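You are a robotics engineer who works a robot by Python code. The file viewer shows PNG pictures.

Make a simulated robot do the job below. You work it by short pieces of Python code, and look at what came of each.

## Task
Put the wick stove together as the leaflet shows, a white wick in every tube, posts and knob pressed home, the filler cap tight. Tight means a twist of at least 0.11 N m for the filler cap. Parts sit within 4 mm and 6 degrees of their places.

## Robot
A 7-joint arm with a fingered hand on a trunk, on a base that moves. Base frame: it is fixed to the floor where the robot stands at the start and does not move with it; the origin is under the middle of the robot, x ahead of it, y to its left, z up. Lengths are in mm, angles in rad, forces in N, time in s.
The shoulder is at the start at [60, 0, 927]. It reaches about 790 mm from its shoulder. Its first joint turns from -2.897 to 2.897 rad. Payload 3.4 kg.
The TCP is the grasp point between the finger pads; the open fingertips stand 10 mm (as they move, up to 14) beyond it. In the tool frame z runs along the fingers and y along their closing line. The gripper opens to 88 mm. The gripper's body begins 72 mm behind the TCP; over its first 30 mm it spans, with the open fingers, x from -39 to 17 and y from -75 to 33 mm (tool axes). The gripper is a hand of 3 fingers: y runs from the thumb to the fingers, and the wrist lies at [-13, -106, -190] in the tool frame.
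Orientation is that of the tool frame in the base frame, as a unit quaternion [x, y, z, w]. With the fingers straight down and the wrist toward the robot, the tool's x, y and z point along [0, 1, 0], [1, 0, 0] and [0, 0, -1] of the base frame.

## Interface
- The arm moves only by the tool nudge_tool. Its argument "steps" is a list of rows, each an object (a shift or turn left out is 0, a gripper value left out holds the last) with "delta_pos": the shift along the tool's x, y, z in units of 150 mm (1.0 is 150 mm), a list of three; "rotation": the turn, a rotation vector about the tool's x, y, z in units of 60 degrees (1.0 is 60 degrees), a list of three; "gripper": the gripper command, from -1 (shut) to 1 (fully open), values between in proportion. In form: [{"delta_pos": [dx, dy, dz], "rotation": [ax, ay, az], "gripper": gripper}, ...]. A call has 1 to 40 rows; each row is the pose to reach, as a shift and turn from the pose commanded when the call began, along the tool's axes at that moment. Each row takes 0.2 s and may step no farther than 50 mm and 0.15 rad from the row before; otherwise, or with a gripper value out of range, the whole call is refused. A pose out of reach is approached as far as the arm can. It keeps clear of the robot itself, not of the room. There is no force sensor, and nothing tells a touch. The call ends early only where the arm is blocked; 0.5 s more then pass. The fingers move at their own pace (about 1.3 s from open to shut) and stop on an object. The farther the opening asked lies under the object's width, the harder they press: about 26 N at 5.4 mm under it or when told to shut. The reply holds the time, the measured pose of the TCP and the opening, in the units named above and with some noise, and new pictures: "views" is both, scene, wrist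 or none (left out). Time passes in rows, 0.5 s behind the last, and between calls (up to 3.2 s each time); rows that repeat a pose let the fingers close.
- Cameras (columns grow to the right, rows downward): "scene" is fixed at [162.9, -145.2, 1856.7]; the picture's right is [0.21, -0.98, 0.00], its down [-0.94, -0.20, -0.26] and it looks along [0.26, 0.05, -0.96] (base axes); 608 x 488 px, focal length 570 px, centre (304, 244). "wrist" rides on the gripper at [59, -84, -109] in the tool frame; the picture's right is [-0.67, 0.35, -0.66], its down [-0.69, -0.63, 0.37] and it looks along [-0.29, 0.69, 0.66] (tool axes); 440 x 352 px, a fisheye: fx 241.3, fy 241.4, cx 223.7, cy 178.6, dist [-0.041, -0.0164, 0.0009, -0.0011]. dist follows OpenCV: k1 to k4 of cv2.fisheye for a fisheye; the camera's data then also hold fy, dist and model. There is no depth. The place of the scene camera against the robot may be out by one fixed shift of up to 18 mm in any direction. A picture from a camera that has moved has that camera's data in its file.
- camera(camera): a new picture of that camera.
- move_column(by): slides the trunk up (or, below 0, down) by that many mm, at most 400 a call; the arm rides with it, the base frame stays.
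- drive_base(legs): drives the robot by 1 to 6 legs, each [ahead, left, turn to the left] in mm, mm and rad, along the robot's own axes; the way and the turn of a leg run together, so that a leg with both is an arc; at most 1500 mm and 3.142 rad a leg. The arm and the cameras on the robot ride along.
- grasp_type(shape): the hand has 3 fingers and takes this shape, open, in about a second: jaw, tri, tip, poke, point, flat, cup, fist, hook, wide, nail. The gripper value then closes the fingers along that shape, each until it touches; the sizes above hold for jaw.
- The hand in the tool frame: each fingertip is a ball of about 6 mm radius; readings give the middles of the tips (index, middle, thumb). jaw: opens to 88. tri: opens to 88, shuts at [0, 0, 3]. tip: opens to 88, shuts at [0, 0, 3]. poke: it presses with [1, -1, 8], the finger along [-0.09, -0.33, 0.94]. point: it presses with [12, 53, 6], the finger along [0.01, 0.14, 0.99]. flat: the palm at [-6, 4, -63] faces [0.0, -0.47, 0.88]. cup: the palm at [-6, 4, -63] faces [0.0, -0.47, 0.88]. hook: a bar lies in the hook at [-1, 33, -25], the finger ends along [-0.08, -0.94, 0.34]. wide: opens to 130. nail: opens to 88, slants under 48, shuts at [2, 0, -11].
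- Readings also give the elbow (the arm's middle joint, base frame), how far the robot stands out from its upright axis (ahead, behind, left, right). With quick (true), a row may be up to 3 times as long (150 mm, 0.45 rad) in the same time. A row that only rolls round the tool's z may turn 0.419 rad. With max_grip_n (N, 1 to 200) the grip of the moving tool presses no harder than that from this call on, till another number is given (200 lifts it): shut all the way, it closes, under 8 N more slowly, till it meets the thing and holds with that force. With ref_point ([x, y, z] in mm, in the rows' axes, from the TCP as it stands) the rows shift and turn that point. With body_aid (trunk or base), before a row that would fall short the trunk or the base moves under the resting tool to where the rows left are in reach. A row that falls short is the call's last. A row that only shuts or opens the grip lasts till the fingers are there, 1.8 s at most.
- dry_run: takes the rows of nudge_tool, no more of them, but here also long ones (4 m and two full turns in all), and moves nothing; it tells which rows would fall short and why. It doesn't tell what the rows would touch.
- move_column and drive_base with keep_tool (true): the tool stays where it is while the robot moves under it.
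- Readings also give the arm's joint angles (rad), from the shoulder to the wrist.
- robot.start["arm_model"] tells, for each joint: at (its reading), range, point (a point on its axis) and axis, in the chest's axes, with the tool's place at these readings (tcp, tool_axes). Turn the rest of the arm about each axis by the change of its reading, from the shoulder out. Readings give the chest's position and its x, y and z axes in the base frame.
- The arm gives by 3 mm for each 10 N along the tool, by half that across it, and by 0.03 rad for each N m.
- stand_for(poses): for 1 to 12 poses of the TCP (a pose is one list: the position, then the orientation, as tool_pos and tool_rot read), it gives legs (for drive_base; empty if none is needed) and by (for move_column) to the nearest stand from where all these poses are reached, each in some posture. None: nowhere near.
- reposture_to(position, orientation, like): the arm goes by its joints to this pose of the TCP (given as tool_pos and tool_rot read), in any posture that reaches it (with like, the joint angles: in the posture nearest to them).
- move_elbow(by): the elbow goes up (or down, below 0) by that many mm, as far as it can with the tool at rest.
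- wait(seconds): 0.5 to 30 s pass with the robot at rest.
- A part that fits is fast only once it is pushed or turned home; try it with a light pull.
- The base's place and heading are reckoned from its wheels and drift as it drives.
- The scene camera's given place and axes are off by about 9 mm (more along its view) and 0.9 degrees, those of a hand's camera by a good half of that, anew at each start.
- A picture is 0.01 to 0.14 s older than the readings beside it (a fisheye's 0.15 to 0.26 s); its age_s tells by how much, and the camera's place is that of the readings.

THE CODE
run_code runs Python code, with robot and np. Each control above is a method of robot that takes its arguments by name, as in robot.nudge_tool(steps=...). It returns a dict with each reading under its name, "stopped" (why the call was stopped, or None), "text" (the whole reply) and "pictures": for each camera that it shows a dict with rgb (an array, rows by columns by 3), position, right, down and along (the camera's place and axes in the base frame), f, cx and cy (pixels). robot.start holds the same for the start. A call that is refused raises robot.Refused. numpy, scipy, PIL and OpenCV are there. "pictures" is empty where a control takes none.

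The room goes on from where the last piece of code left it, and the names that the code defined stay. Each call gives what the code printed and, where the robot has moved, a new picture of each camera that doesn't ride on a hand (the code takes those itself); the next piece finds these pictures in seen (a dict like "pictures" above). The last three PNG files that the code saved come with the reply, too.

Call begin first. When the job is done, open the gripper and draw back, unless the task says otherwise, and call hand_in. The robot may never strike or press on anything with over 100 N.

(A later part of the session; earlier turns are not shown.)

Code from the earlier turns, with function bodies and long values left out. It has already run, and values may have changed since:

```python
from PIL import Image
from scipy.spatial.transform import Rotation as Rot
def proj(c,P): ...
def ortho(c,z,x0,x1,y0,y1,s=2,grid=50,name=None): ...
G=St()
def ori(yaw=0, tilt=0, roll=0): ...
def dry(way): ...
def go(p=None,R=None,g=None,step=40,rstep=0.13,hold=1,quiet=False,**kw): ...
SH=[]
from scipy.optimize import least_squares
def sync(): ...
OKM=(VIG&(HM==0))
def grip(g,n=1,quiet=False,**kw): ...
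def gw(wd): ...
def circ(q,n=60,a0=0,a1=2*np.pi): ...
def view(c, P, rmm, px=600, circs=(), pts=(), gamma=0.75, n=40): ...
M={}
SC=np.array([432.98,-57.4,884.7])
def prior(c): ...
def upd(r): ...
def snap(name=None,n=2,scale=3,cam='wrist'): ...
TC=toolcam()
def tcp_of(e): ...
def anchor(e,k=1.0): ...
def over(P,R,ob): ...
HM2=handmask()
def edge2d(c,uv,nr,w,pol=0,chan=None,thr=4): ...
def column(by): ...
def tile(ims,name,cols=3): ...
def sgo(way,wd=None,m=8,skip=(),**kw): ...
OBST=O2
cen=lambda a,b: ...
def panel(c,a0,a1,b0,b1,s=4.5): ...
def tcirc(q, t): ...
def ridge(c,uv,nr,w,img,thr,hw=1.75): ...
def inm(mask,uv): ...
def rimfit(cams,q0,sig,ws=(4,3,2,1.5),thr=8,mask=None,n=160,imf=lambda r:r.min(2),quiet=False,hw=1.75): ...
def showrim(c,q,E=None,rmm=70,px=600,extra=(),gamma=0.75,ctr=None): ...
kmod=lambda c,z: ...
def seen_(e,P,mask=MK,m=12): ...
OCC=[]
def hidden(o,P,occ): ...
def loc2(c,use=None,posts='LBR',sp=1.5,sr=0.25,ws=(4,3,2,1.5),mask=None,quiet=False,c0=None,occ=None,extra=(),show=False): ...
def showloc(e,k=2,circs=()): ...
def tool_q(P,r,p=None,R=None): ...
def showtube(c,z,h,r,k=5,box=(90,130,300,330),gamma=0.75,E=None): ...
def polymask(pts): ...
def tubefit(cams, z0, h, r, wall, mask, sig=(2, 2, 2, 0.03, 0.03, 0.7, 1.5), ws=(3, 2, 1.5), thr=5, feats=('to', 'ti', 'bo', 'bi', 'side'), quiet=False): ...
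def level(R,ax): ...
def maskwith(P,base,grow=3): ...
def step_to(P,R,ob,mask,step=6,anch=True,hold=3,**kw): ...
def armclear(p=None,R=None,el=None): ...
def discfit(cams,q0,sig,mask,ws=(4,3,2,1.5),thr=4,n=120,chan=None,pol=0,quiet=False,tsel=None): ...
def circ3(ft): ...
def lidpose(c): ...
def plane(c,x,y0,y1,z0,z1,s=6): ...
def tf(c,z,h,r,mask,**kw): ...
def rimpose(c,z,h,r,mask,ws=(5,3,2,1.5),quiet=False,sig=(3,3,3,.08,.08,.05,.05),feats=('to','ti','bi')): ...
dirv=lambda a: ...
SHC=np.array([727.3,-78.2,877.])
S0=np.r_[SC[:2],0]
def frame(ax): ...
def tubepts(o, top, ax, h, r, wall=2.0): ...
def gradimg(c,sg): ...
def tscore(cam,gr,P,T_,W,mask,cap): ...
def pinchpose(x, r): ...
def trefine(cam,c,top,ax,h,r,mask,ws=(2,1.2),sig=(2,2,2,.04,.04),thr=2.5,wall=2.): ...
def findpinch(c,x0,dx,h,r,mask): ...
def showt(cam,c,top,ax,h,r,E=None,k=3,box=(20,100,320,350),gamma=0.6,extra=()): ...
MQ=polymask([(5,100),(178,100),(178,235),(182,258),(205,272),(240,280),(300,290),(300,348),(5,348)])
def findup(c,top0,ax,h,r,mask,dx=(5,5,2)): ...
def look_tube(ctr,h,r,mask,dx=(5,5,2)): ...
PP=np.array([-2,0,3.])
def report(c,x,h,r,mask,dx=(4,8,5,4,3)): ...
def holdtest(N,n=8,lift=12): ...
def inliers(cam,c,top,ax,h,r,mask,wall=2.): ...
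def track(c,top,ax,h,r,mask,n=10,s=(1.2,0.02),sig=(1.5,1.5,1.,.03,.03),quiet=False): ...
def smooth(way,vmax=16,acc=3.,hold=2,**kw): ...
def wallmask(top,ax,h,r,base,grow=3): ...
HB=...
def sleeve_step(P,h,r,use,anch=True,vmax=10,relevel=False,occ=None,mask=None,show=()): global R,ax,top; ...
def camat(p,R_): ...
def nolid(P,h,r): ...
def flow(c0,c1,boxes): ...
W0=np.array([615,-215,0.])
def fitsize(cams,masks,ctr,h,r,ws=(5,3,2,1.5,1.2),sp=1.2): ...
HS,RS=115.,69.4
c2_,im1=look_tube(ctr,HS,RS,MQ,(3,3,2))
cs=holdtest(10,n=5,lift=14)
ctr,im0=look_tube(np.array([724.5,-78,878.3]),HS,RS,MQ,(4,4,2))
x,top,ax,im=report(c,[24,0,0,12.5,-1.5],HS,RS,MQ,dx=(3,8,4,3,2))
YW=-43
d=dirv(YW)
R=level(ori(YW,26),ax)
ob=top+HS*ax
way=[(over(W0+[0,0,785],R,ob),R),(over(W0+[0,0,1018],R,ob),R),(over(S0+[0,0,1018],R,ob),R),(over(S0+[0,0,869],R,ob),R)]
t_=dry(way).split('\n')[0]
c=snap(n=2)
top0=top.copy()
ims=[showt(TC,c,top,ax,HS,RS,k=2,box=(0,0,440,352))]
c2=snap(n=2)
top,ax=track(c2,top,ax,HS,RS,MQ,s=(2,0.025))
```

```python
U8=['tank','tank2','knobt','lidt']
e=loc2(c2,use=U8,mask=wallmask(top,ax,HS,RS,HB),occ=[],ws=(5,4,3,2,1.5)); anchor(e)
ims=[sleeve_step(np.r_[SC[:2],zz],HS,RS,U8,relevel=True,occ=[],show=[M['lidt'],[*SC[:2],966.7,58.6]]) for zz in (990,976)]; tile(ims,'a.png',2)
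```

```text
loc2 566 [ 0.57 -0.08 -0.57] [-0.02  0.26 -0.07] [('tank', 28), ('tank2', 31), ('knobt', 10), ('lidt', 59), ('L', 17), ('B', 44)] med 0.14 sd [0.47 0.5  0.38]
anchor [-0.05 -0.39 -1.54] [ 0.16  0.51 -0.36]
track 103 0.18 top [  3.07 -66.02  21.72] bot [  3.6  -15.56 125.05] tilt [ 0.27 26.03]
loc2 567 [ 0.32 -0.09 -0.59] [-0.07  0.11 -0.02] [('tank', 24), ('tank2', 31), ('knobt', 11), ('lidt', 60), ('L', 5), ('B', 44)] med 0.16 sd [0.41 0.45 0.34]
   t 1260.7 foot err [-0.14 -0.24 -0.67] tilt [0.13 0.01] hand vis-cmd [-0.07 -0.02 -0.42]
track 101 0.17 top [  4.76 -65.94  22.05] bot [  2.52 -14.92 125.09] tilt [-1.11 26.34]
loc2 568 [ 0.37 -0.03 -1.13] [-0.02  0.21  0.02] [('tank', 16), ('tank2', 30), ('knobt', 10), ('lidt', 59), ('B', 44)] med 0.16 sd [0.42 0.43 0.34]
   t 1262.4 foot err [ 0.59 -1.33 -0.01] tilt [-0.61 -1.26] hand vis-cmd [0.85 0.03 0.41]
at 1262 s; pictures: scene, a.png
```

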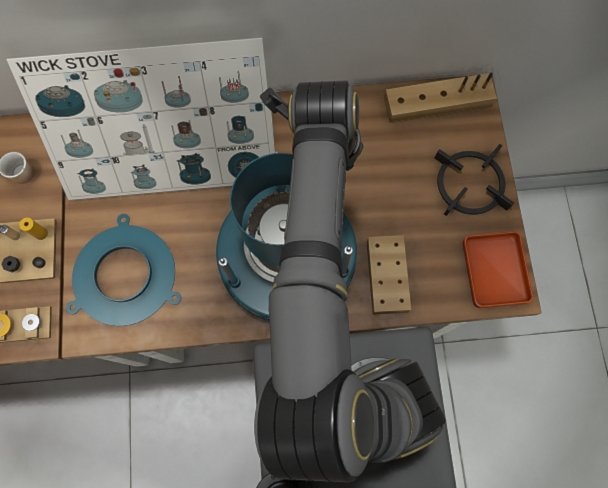

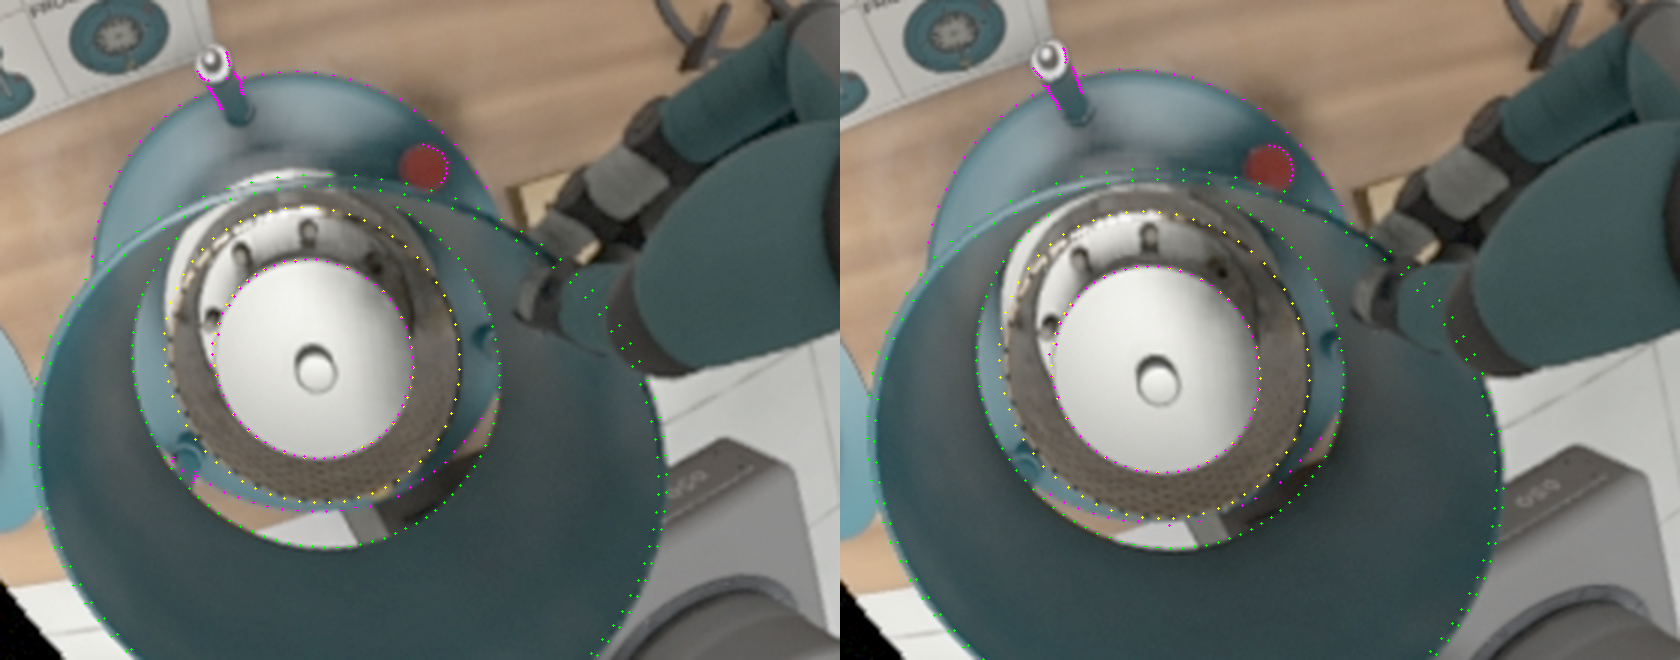

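```python
def trackrim(c,top,ax,h,r,mask,quiet=False):
    def f(z):
        Q=Rot.from_rotvec(z[:3]); return PP+Q.apply(top-PP)+z[3:],Q.apply(ax)
    z=np.zeros(6); sig=np.array([.04,.04,.04,.4,.4,.4])
    for w_ in (2.5,1.5,1.2):
        P,T_,W=tubepts(TC['position'],*f(z),h,r); uv=proj(TC,P); tg=proj(TC,P+0.5*T_)-uv; tg/=np.linalg.norm(tg,axis=1)[:,None]+1e-9; nr=np.c_[tg[:,1],-tg[:,0]]
        ok,e=edge2d(c,uv,nr,w_,thr=2.5); ok&=inm(mask,uv)&(W>0.5); ok[180:]=False
        rr=lambda z:((proj(TC,tubepts(TC['position'],*f(z),h,r)[0])-e)*nr).sum(1)[ok]
        z=least_squares(lambda z:np.r_[np.sign(rr(z))*np.sqrt(np.log1p((rr(z)/0.4)**2))*0.8,z/sig],z,x_scale=sig).x
    t_,a_=f(z)
    if not quiet: print('rim',np.degrees(z[:3]),z[3:],'n',ok.sum(),'med',np.median(abs(rr(z))).round(2),'bot',t_+h*a_)
    return t_,a_
trackrim(SH[-1],top,ax,HS,RS,MQ); R=level(R,ax); ims=[]
def shield_step(zz,anch,vmax=10):
    global top,ax
    P=np.r_[SC[:2],zz]; smooth([(over(P,R,top+HS*ax),R)],vmax=vmax,hold=3); c=snap(n=2); t_,a_=trackrim(c,top,ax,HS,RS,MQ)
    e=loc2(c,use=U8,mask=wallmask(t_,a_,HS,RS,HB)|(HB&polymask(proj(prior(c),circ(M['lidt']+[0,0,0,5],40)))),occ=[],sp=1.2,sr=0.2,ws=(3,2,1.5),quiet=True); a,Ra=tcp_of(e)
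    print('   t',G.last['t'],'foot',a+Ra.apply(t_+HS*a_)-S0,'tilt',np.degrees(Ra.apply(a_)[:2]),'hand vis-cmd',a-G.p)
    if anch: G.p,G.R=a,Ra; top,ax=t_,a_
    return showt(TC,c,t_,a_,HS,RS,k=3,box=(20,130,300,350),extra=[(e,M['lidt']),(e,[*SC[:2],966.7,58.6])]),a+Ra.apply(t_+HS*a_)-P
for zz in (930,884):
    im,err=shield_step(zz,True); ims.append(im)
    if np.linalg.norm(err)>4: break
tile(ims,'a.png',2)
```

```text
rim [ 0.21 -0.23  0.11] [0.   0.04 0.21] n 69 med 0.19 bot [  2.06 -15.32 125.26]
rim [ 0.41 -0.81 -0.17] [ 0.   -0.17  0.23] n 70 med 0.13 bot [  0.75 -15.97 125.26]
   t 1264.9 foot [ -2.01  -1.16 931.17] tilt [-0.73 -0.23] hand vis-cmd [-0.01 -0.46  0.91]
rim [ 0.    0.22 -0.18] [-0.    0.04  0.15] n 74 med 0.21 bot [  1.16 -15.95 125.39]
   t 1267.4 foot [ -0.13   0.08 883.2 ] tilt [-0.57 -0.05] hand vis-cmd [-0.27 -0.1  -0.66]
at 1267 s; pictures: scene, a.png
```

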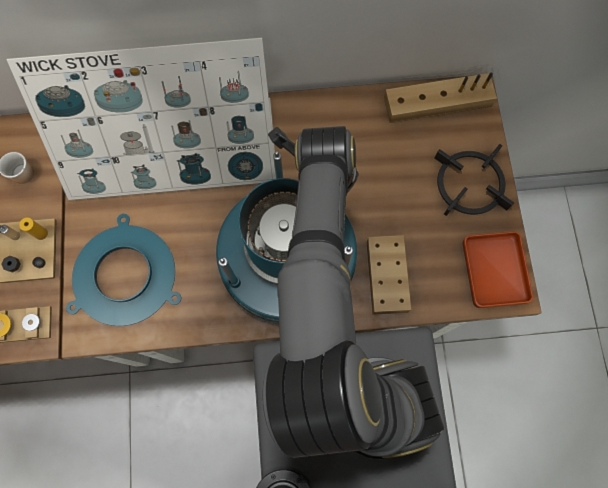

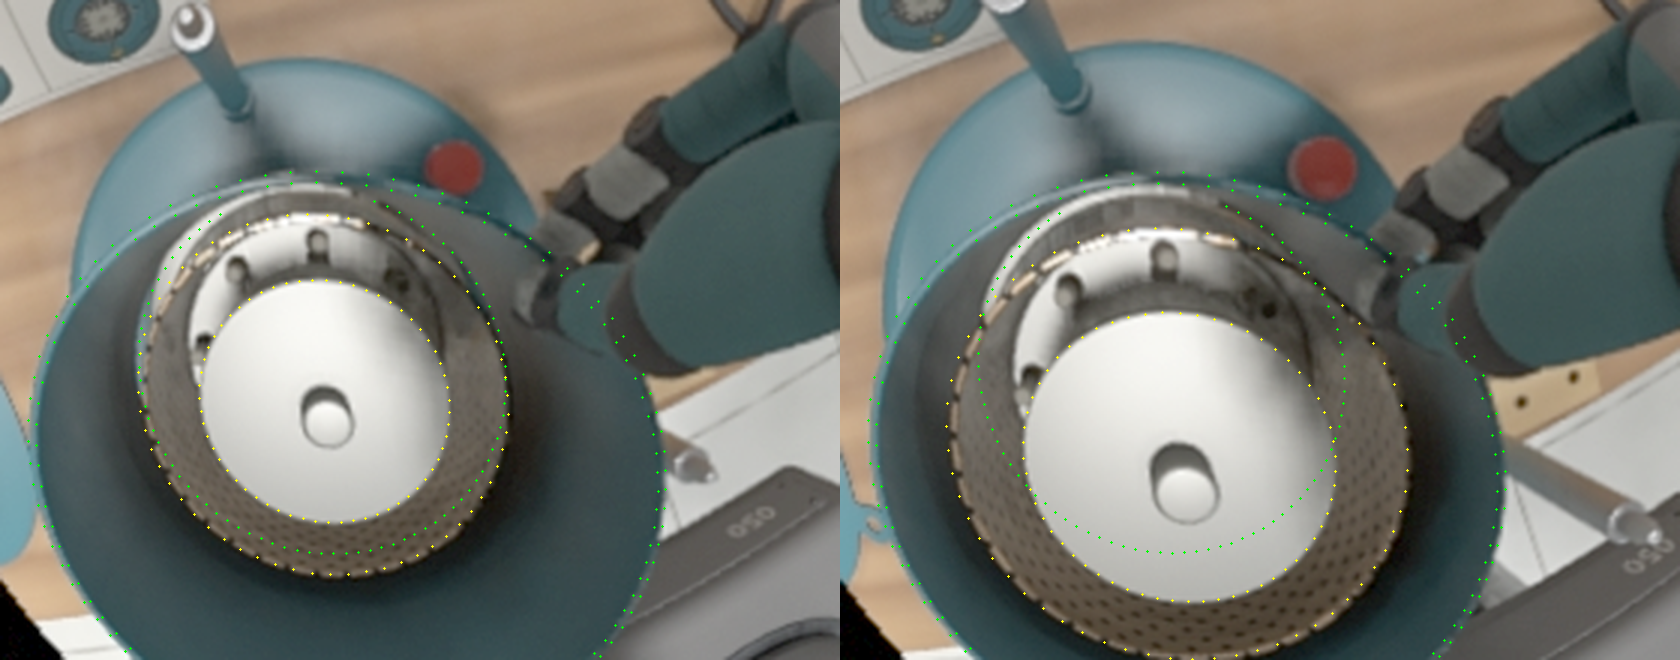

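```python
ims=[]
for zz in (877,873,870.5,868.5):
    im,err=shield_step(zz,False,vmax=4); ims.append(im)
    if np.linalg.norm(err)>2.6: break
tile(ims,'a.png',2)
```

```text
rim [ 0.12 -0.01 -0.  ] [-0.01  0.13  0.14] n 70 med 0.18 bot [  1.13 -16.08 125.5 ]
   t 1268.9 foot [ -0.32   1.12 877.95] tilt [-1.03  0.18] hand vis-cmd [0.17 0.49 0.57]
rim [ 0.16 -0.51  0.14] [-0.01  0.07  0.13] n 75 med 0.2 bot [  0.1  -16.21 125.5 ]
   t 1270.2 foot [ -1.11  -0.   873.6 ] tilt [-1.43 -0.2 ] hand vis-cmd [0.24 0.11 0.19]
rim [ 0.13 -0.41 -0.37] [-0.02  0.14  0.12] n 69 med 0.2 bot [  0.15 -16.11 125.49]
   t 1271.5 foot [ -0.93   0.34 870.89] tilt [-1.17 -0.  ] hand vis-cmd [0.26 0.47 0.02]
rim [ 0.54 -0.78 -0.38] [-0.  -0.2  0. ] n 72 med 0.2 bot [ -0.61 -17.32 125.27]
   t 1272.6 foot [ -1.64   0.47 870.97] tilt [-1.61  0.04] hand vis-cmd [0.69 0.51 1.45]
at 1273 s; pictures: scene, a.png
```

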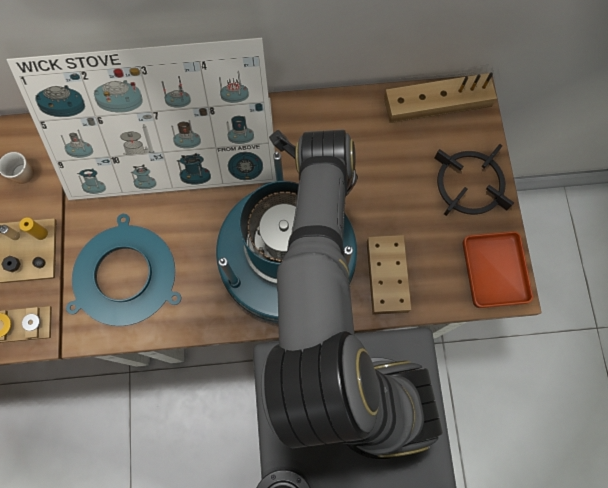

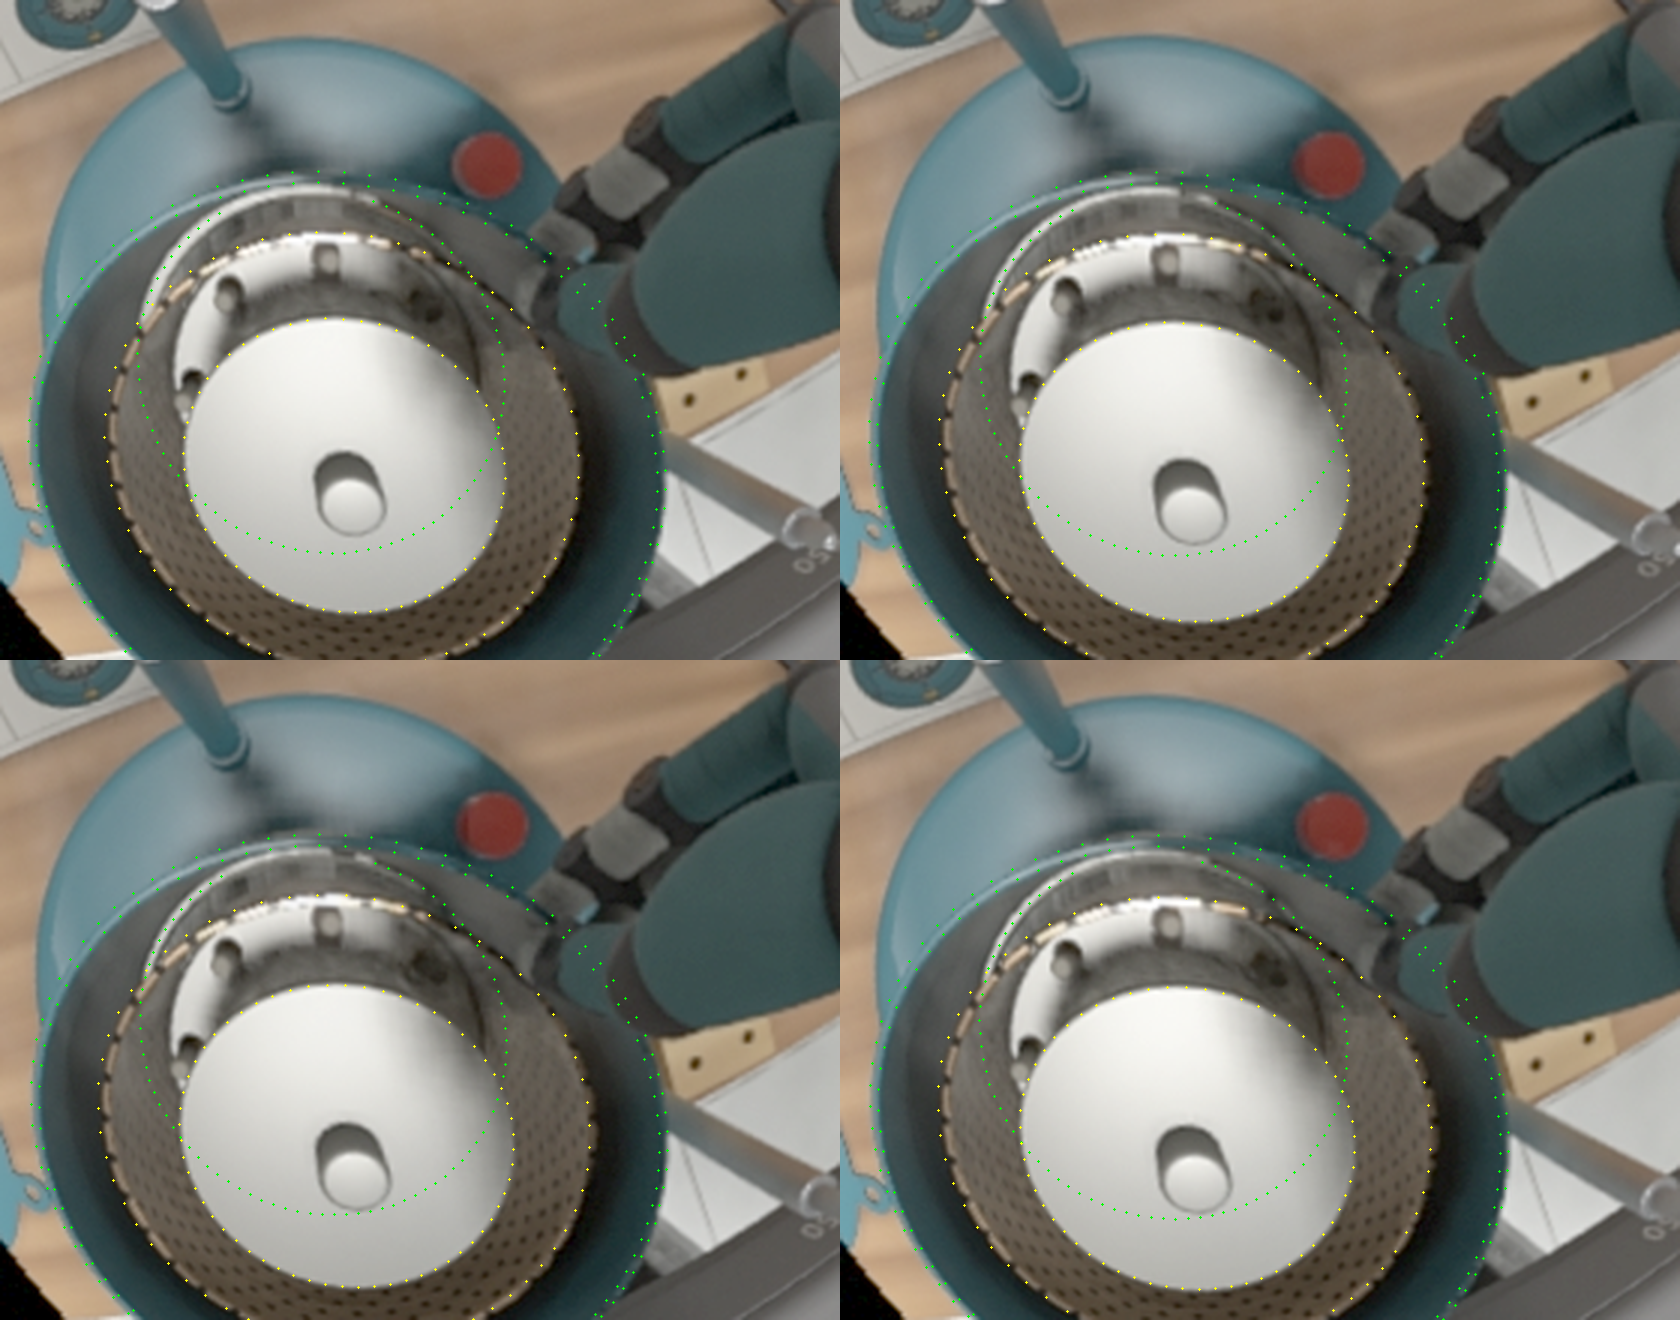

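```python
go(G.p+[0,0,2],hold=1,quiet=True); grip(gw(8),n=3,max_grip_n=200); c0=snap(n=1)
go(G.p+[0,0,10],step=3,hold=1,quiet=True); c1=snap(n=1); go(G.p+[0,0,30],step=8,hold=0,quiet=True)
OBST['shield']=(SC[0],SC[1],869,985,69.5,67.4); OCC[:]=[(SC[0],SC[1],869,960,70)]
sgo([(G.p+[0,0,60],R),([500,-100,1085],ori(20))],wd=10,hold=0,quiet=True); grip(1,n=3,quiet=True); es=[]
for p,R_ in [([500,-100,1085],ori(20)),([450,-80,1085],ori(-15))]:
    sgo([(p,R_)],hold=3,quiet=True); c=snap(n=3); es.append(loc2(c,use=['tank','capt','knobt','lidt']))
ims=[]
for e in es:
    t_,a_,E,med=trefine(e,e,np.r_[SC[:2],984.5],np.array([0,0,-1.]),HS,RS,OKM&HM2,ws=(2,1.5,1.2)); print(t_,np.degrees(a_[:2]),med)
    q,_=rimfit([e],[*SC[:2],984.5,68.4,0,0],[2,2,2,.05,.03,.03],mask=OKM,ws=(2.5,1.5),imf=lambda r:r[...,2],thr=4)
    ims.append(view(e,[*SC[:2],945],115,850,[[*SC[:2],984.5,69.4],[*SC[:2],869,69.4],M['lidt'],[433.4,-58.3,966.7,58.6]],n=50))
tile(ims,'a.png',2)
```

```text
w 9.6 tips [[5.0, 9.1, 2.9], [-9.2, 8.8, 2.9], [-0.2, -9.6, 2.4]] err [-0.17  0.74 -1.47]
loc2 577 [-0.45  0.22 -0.54] [-0.06  0.08  0.04] [('tank', 10), ('capt', 25), ('knobt', 7), ('lidt', 59), ('B', 37), ('R', 39)] med 0.16 sd [0.48 0.47 0.39]
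Traceback (most recent call last):
  File "code188", line 6, in <module>
    sgo([(p,R_)],hold=3,quiet=True); c=snap(n=3); es.append(loc2(c,use=['tank','capt','knobt','lidt']))
    ~~~^^^^^^^^^^^^^^^^^^^^^^^^^^^^
  File "code87", line 14, in sgo
    if not t.startswith('every'): raise RuntimeError(t)
                                  ^^^^^^^^^^^^^^^^^^^^^
RuntimeError: would fall short: row 1 (row 1: the arm would meet the robot's body; short by 54.0 mm and 0.611 rad; another posture of the arm reaches the last pose; with body_aid the robot looks for a place from which the rows are in reach)
at 1283 s; pictures: scene
```

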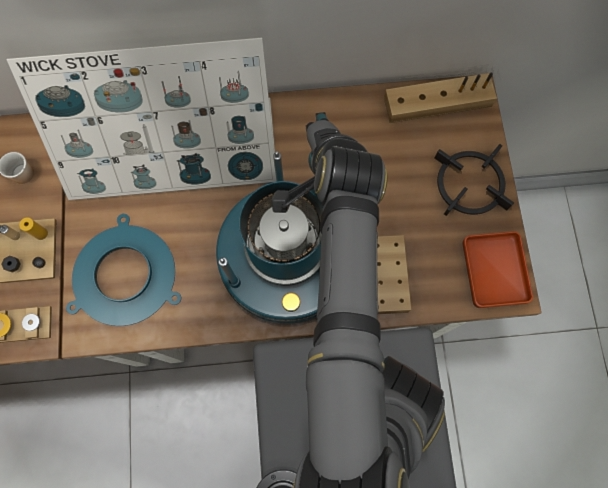

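```python
sgo([([580,-190,1075],ori(40)),([600,-230,900],ori(70))],hold=3,quiet=True,step=25); print(armclear(),G.last['joint angles']); c=snap(n=3); es.append(loc2(c,use=['tank','capt','knobt']))
ims=[]
for e in es:
    t_,a_,E,med=trefine(e,e,np.r_[SC[:2],984.5],np.array([0,0,-1.]),HS,RS,OKM&HM2,ws=(2,1.5,1.2)); print(t_,np.degrees(a_[:2]),med)
    ims.append(view(e,[*SC[:2],930],120,850,[[*SC[:2],984.5,69.4],[*SC[:2],869,69.4],M['lidt'],[433.4,-58.3,966.7,58.6]],n=50))
tile(ims,'a.png',2); Image.fromarray(c['rgb']).resize((1320,1056),Image.LANCZOS).save('b.png')
```

```text
([(192.8, 'postR'), (215.7, 'shield')], array([ 326., -392., 1270.])) [-1.934, -0.717, -2.283, 1.888, 0.199, 0.648, -1.585]
loc2 578 [-1.06 -2.65 -0.24] [-0.02  0.1  -0.2 ] [('tank', 7), ('knobt', 14), ('B', 30), ('R', 10)] med 0.12 sd [0.76 0.4  0.64]
[433.78 -56.73 985.96] [-0.62 -0.1 ] 0.2974408781191885
[434.16 -55.6  984.  ] [-0.39 -0.48] 0.08854767354886095
at 1287 s; pictures: scene, a.png, b.png
```

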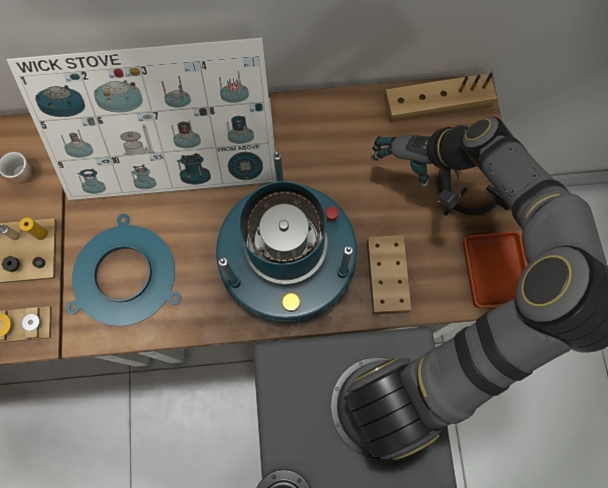

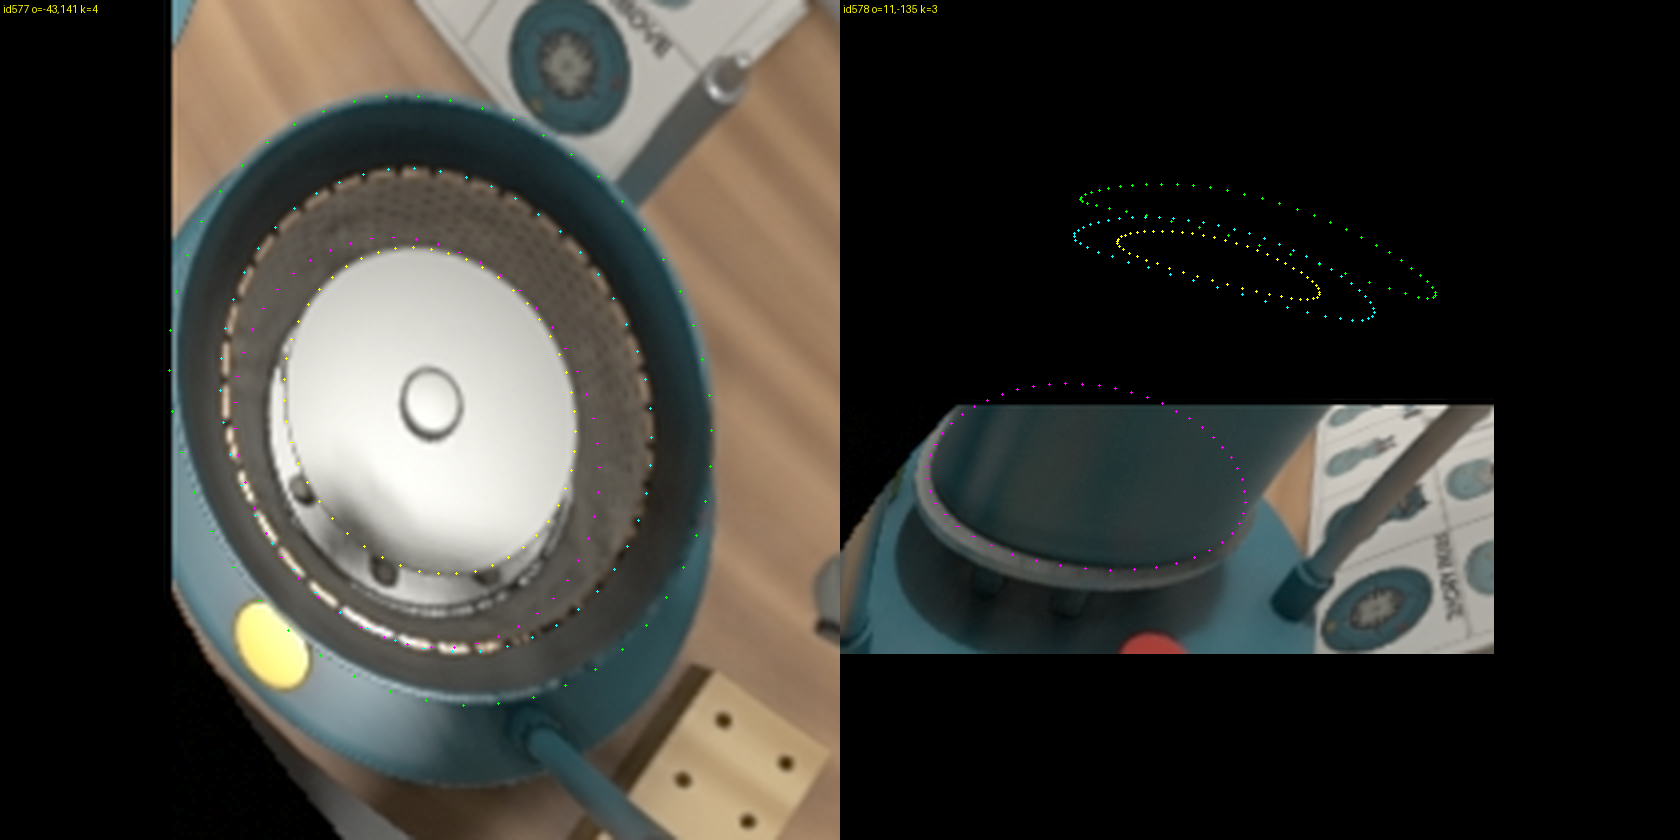

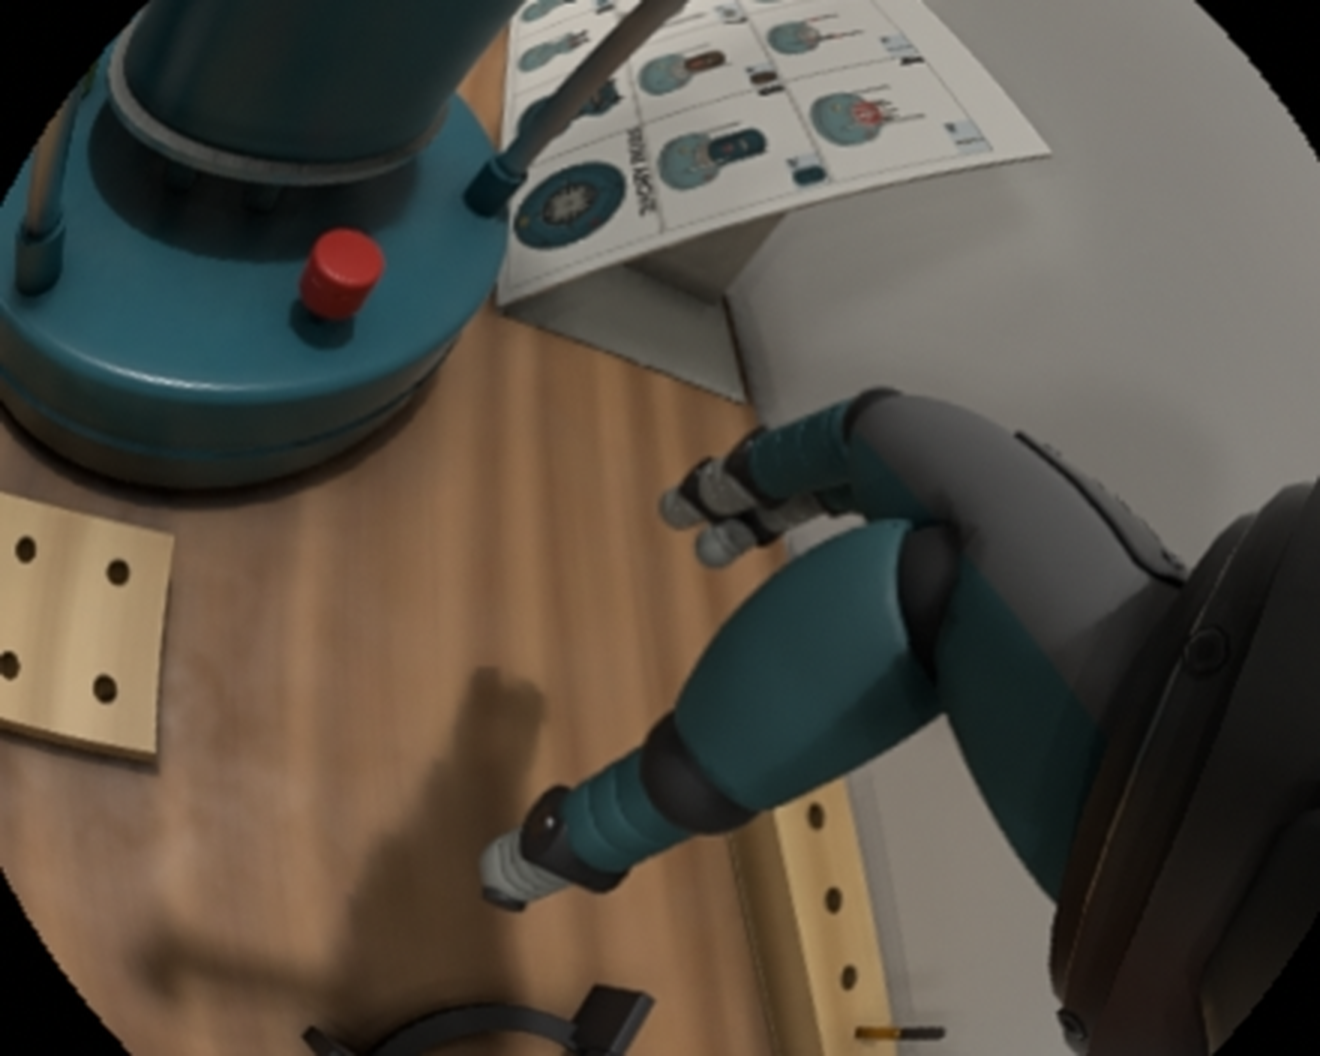

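```python
PC=[prior(SH[i]) for i in (446,447,445,422,423,424,448)]
ims=[]
for e in PC[:2]+[PC[4]]:
    q,_=discfit([e],[336.7,247.1,763,100,0,0],[4,4,.01,1.5,1e-4,1e-4],OKM,ws=(5,3,2,1.5),chan=[1,0,-1],pol=1)
    ims.append(ortho(e,763,q[0]-130,q[0]+130,q[1]-130,q[1]+130,s=3.4,grid=20))
ims.append(view(PC[4],[336.7,247.1,770],70,880,[],gamma=0.7)); tile(ims,'a.png',2)
```

```text
disc [334.2  248.03 763.    99.96] [-0. -0.] n [85] med 0.08
disc [334.67 246.37 763.   100.13] [-0. -0.] n [97] med 0.07
disc [335.76 245.83 763.    99.89] [-0.  0.] n [89] med 0.12
at 1287 s; pictures: a.png
```

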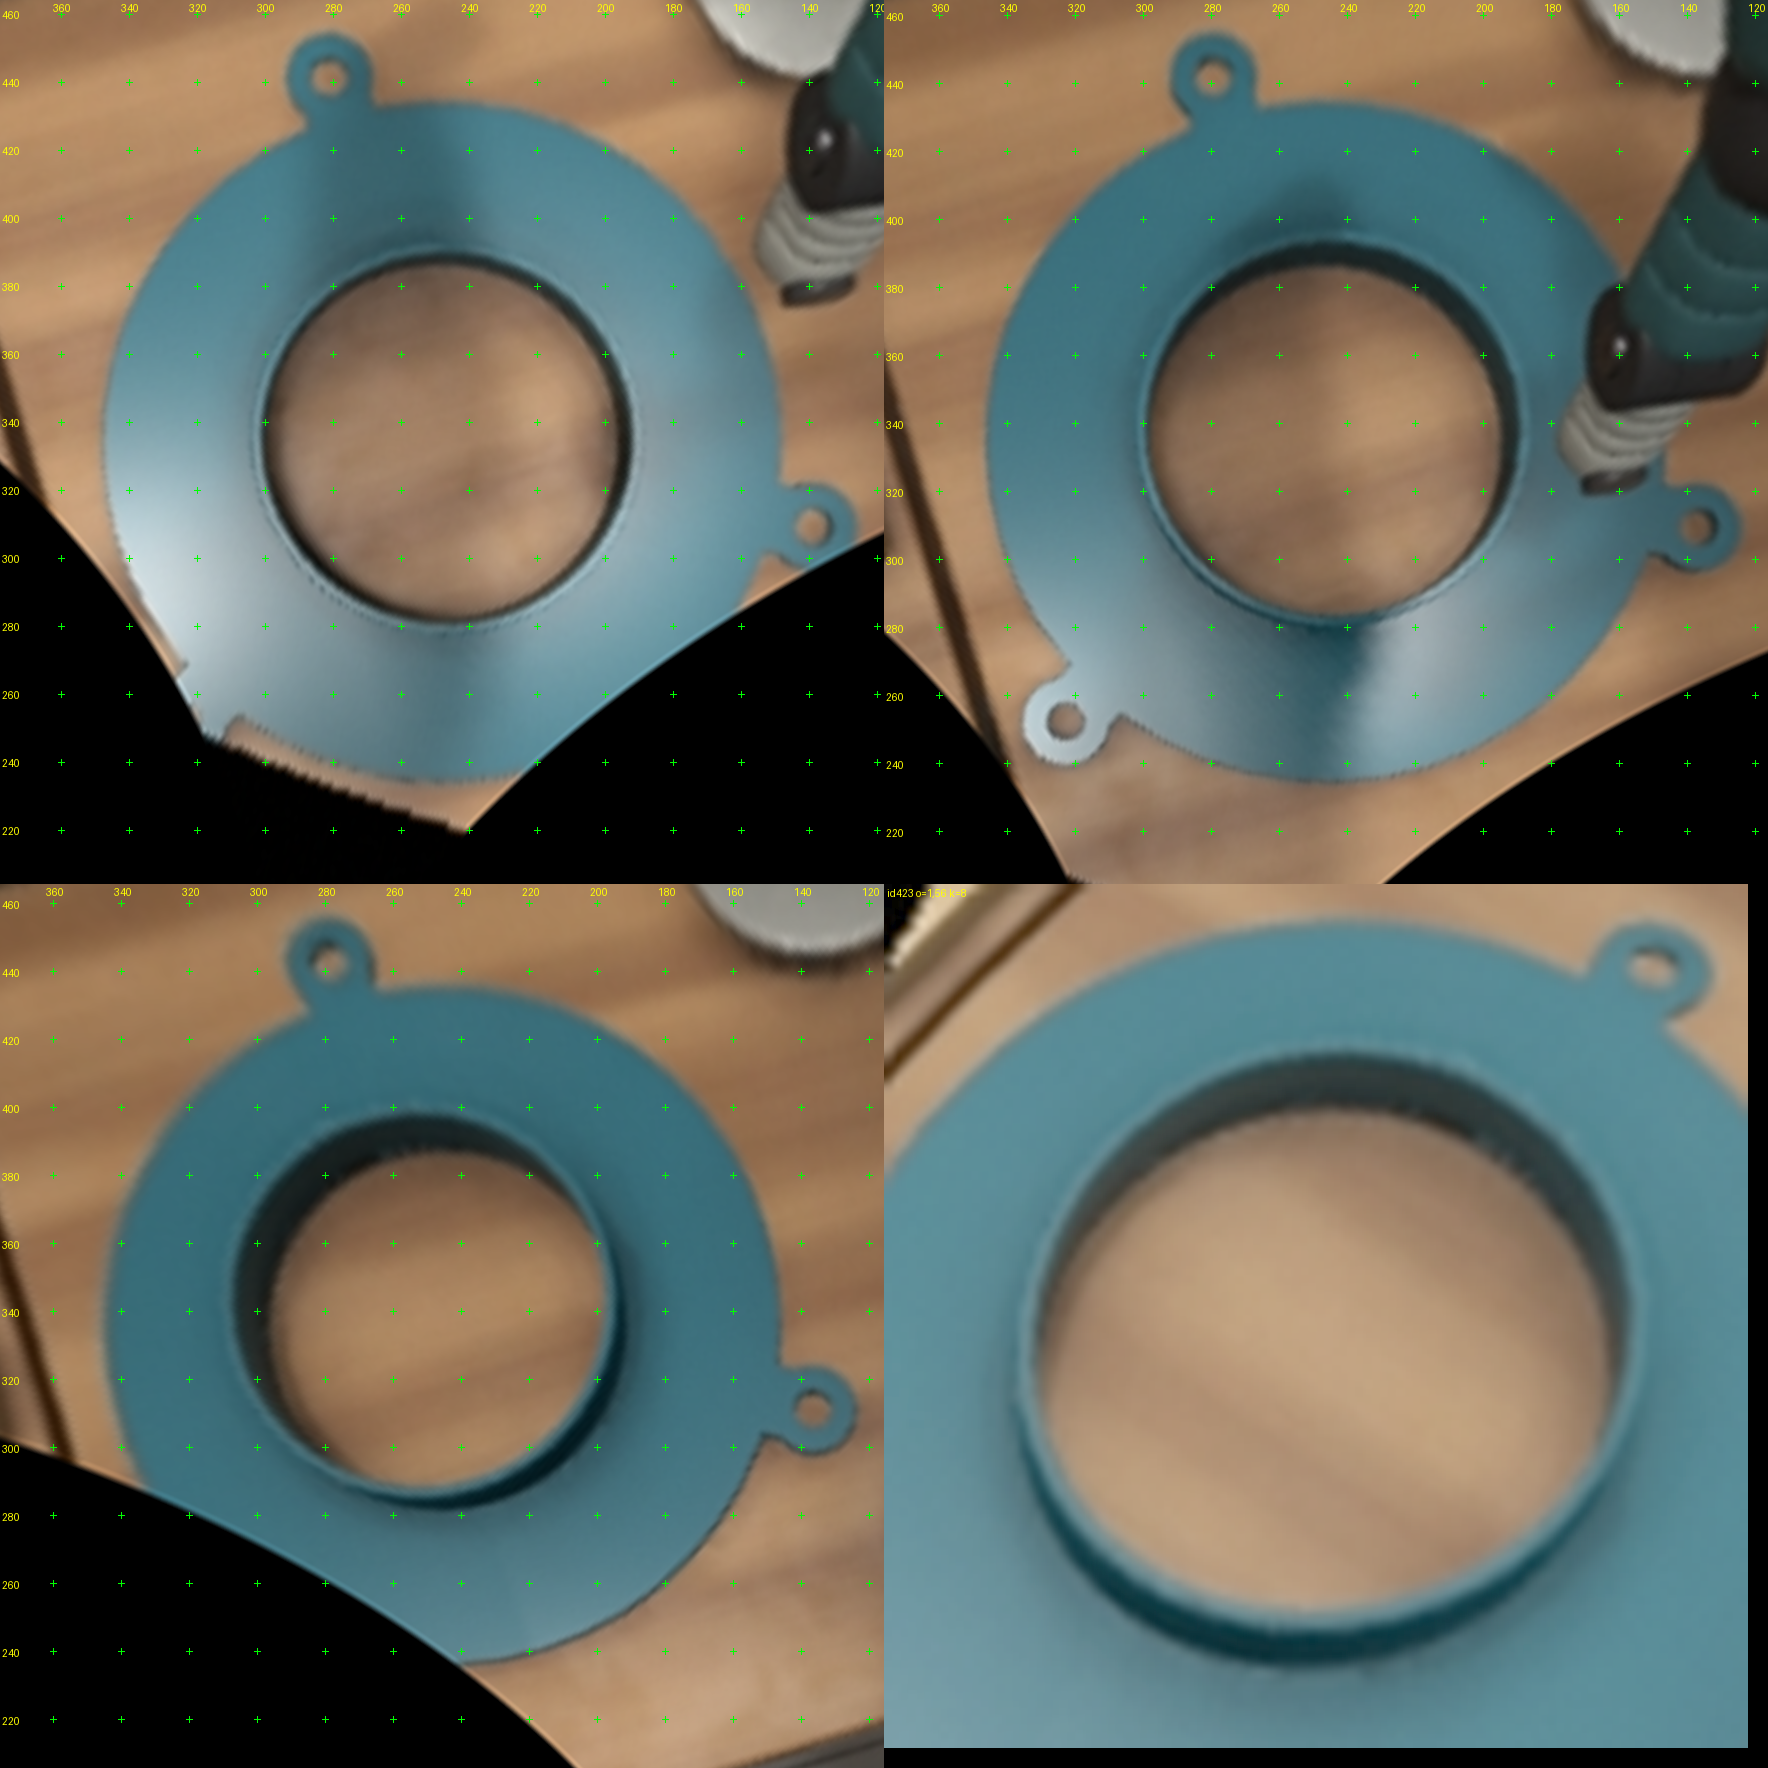

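```python
sgo([([600,-230,1000],ori(55)),([560,-170,1110],ori(15))],hold=1,quiet=True,step=30); print(G.last['joint angles'],G.last['elbow'])
r=robot.drive_base(legs=[[-125,0,0],[0,310,0]]); upd(r); sync(); print(r['stopped'],G.p,r['robot x, y, heading'])
column(-190); sync(); print(G.p,G.last['elbow'])
prs=[]; U9=['tank','capt','knobt','lidt']
for p,R_ in [([440,-20,1085],ori(0)),([470,-50,1085],ori(15))]:
    sgo([(p,R_)],hold=3,quiet=True); c=snap(n=3); e=loc2(c,use=U9,sp=4,sr=0.4,ws=(8,6,4,3,2,1.5)); prs.append((c,e)); print(G.last['joint angles'],armclear())
tile([showloc(e,2,[[*SC[:2],985.5,69.4]]) for c,e in prs],'a.png',2)
```

```text
[-1.681, 0.625, -2.15, 2.093, 0.955, 0.935, -0.771] [162.1, -117.6, 1309.8]
None [ 351.28   89.15 1110.08] [-75.3, -13.4, 0.288]
chest [-76.5, -12.5, 898.6] q [-1.461, 0.468, -2.161, 1.365, 0.735, 1.438, -0.469]
[ 351.28   88.85 1110.58] [-7.8, 109.7, 1141.1]
loc2 579 [-3.19  0.49  0.72] [-0.21 -0.06  0.15] [('tank', 9), ('capt', 28), ('lidt', 39), ('L', 41), ('B', 47), ('R', 37)] med 0.23 sd [0.51 0.58 0.51]
[-0.618, 0.398, -1.48, 1.143, 0.672, 1.33, -0.386] ([(196.6, 'postL'), (225.9, 'shield')], array([  70.,   63., 1135.]))
loc2 580 [-2.69  0.63 -0.9 ] [-0.18  0.06  0.14] [('tank', 5), ('capt', 28), ('lidt', 55), ('L', 43), ('B', 39), ('R', 19)] med 0.18 sd [0.6  0.51 0.41]
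[-0.056, 0.531, -1.148, 0.833, 0.958, 1.515, -0.668] ([(168.0, 'postL'), (191.9, 'shield')], array([ 129.,   21., 1117.]))
at 1300 s; pictures: scene, a.png
```

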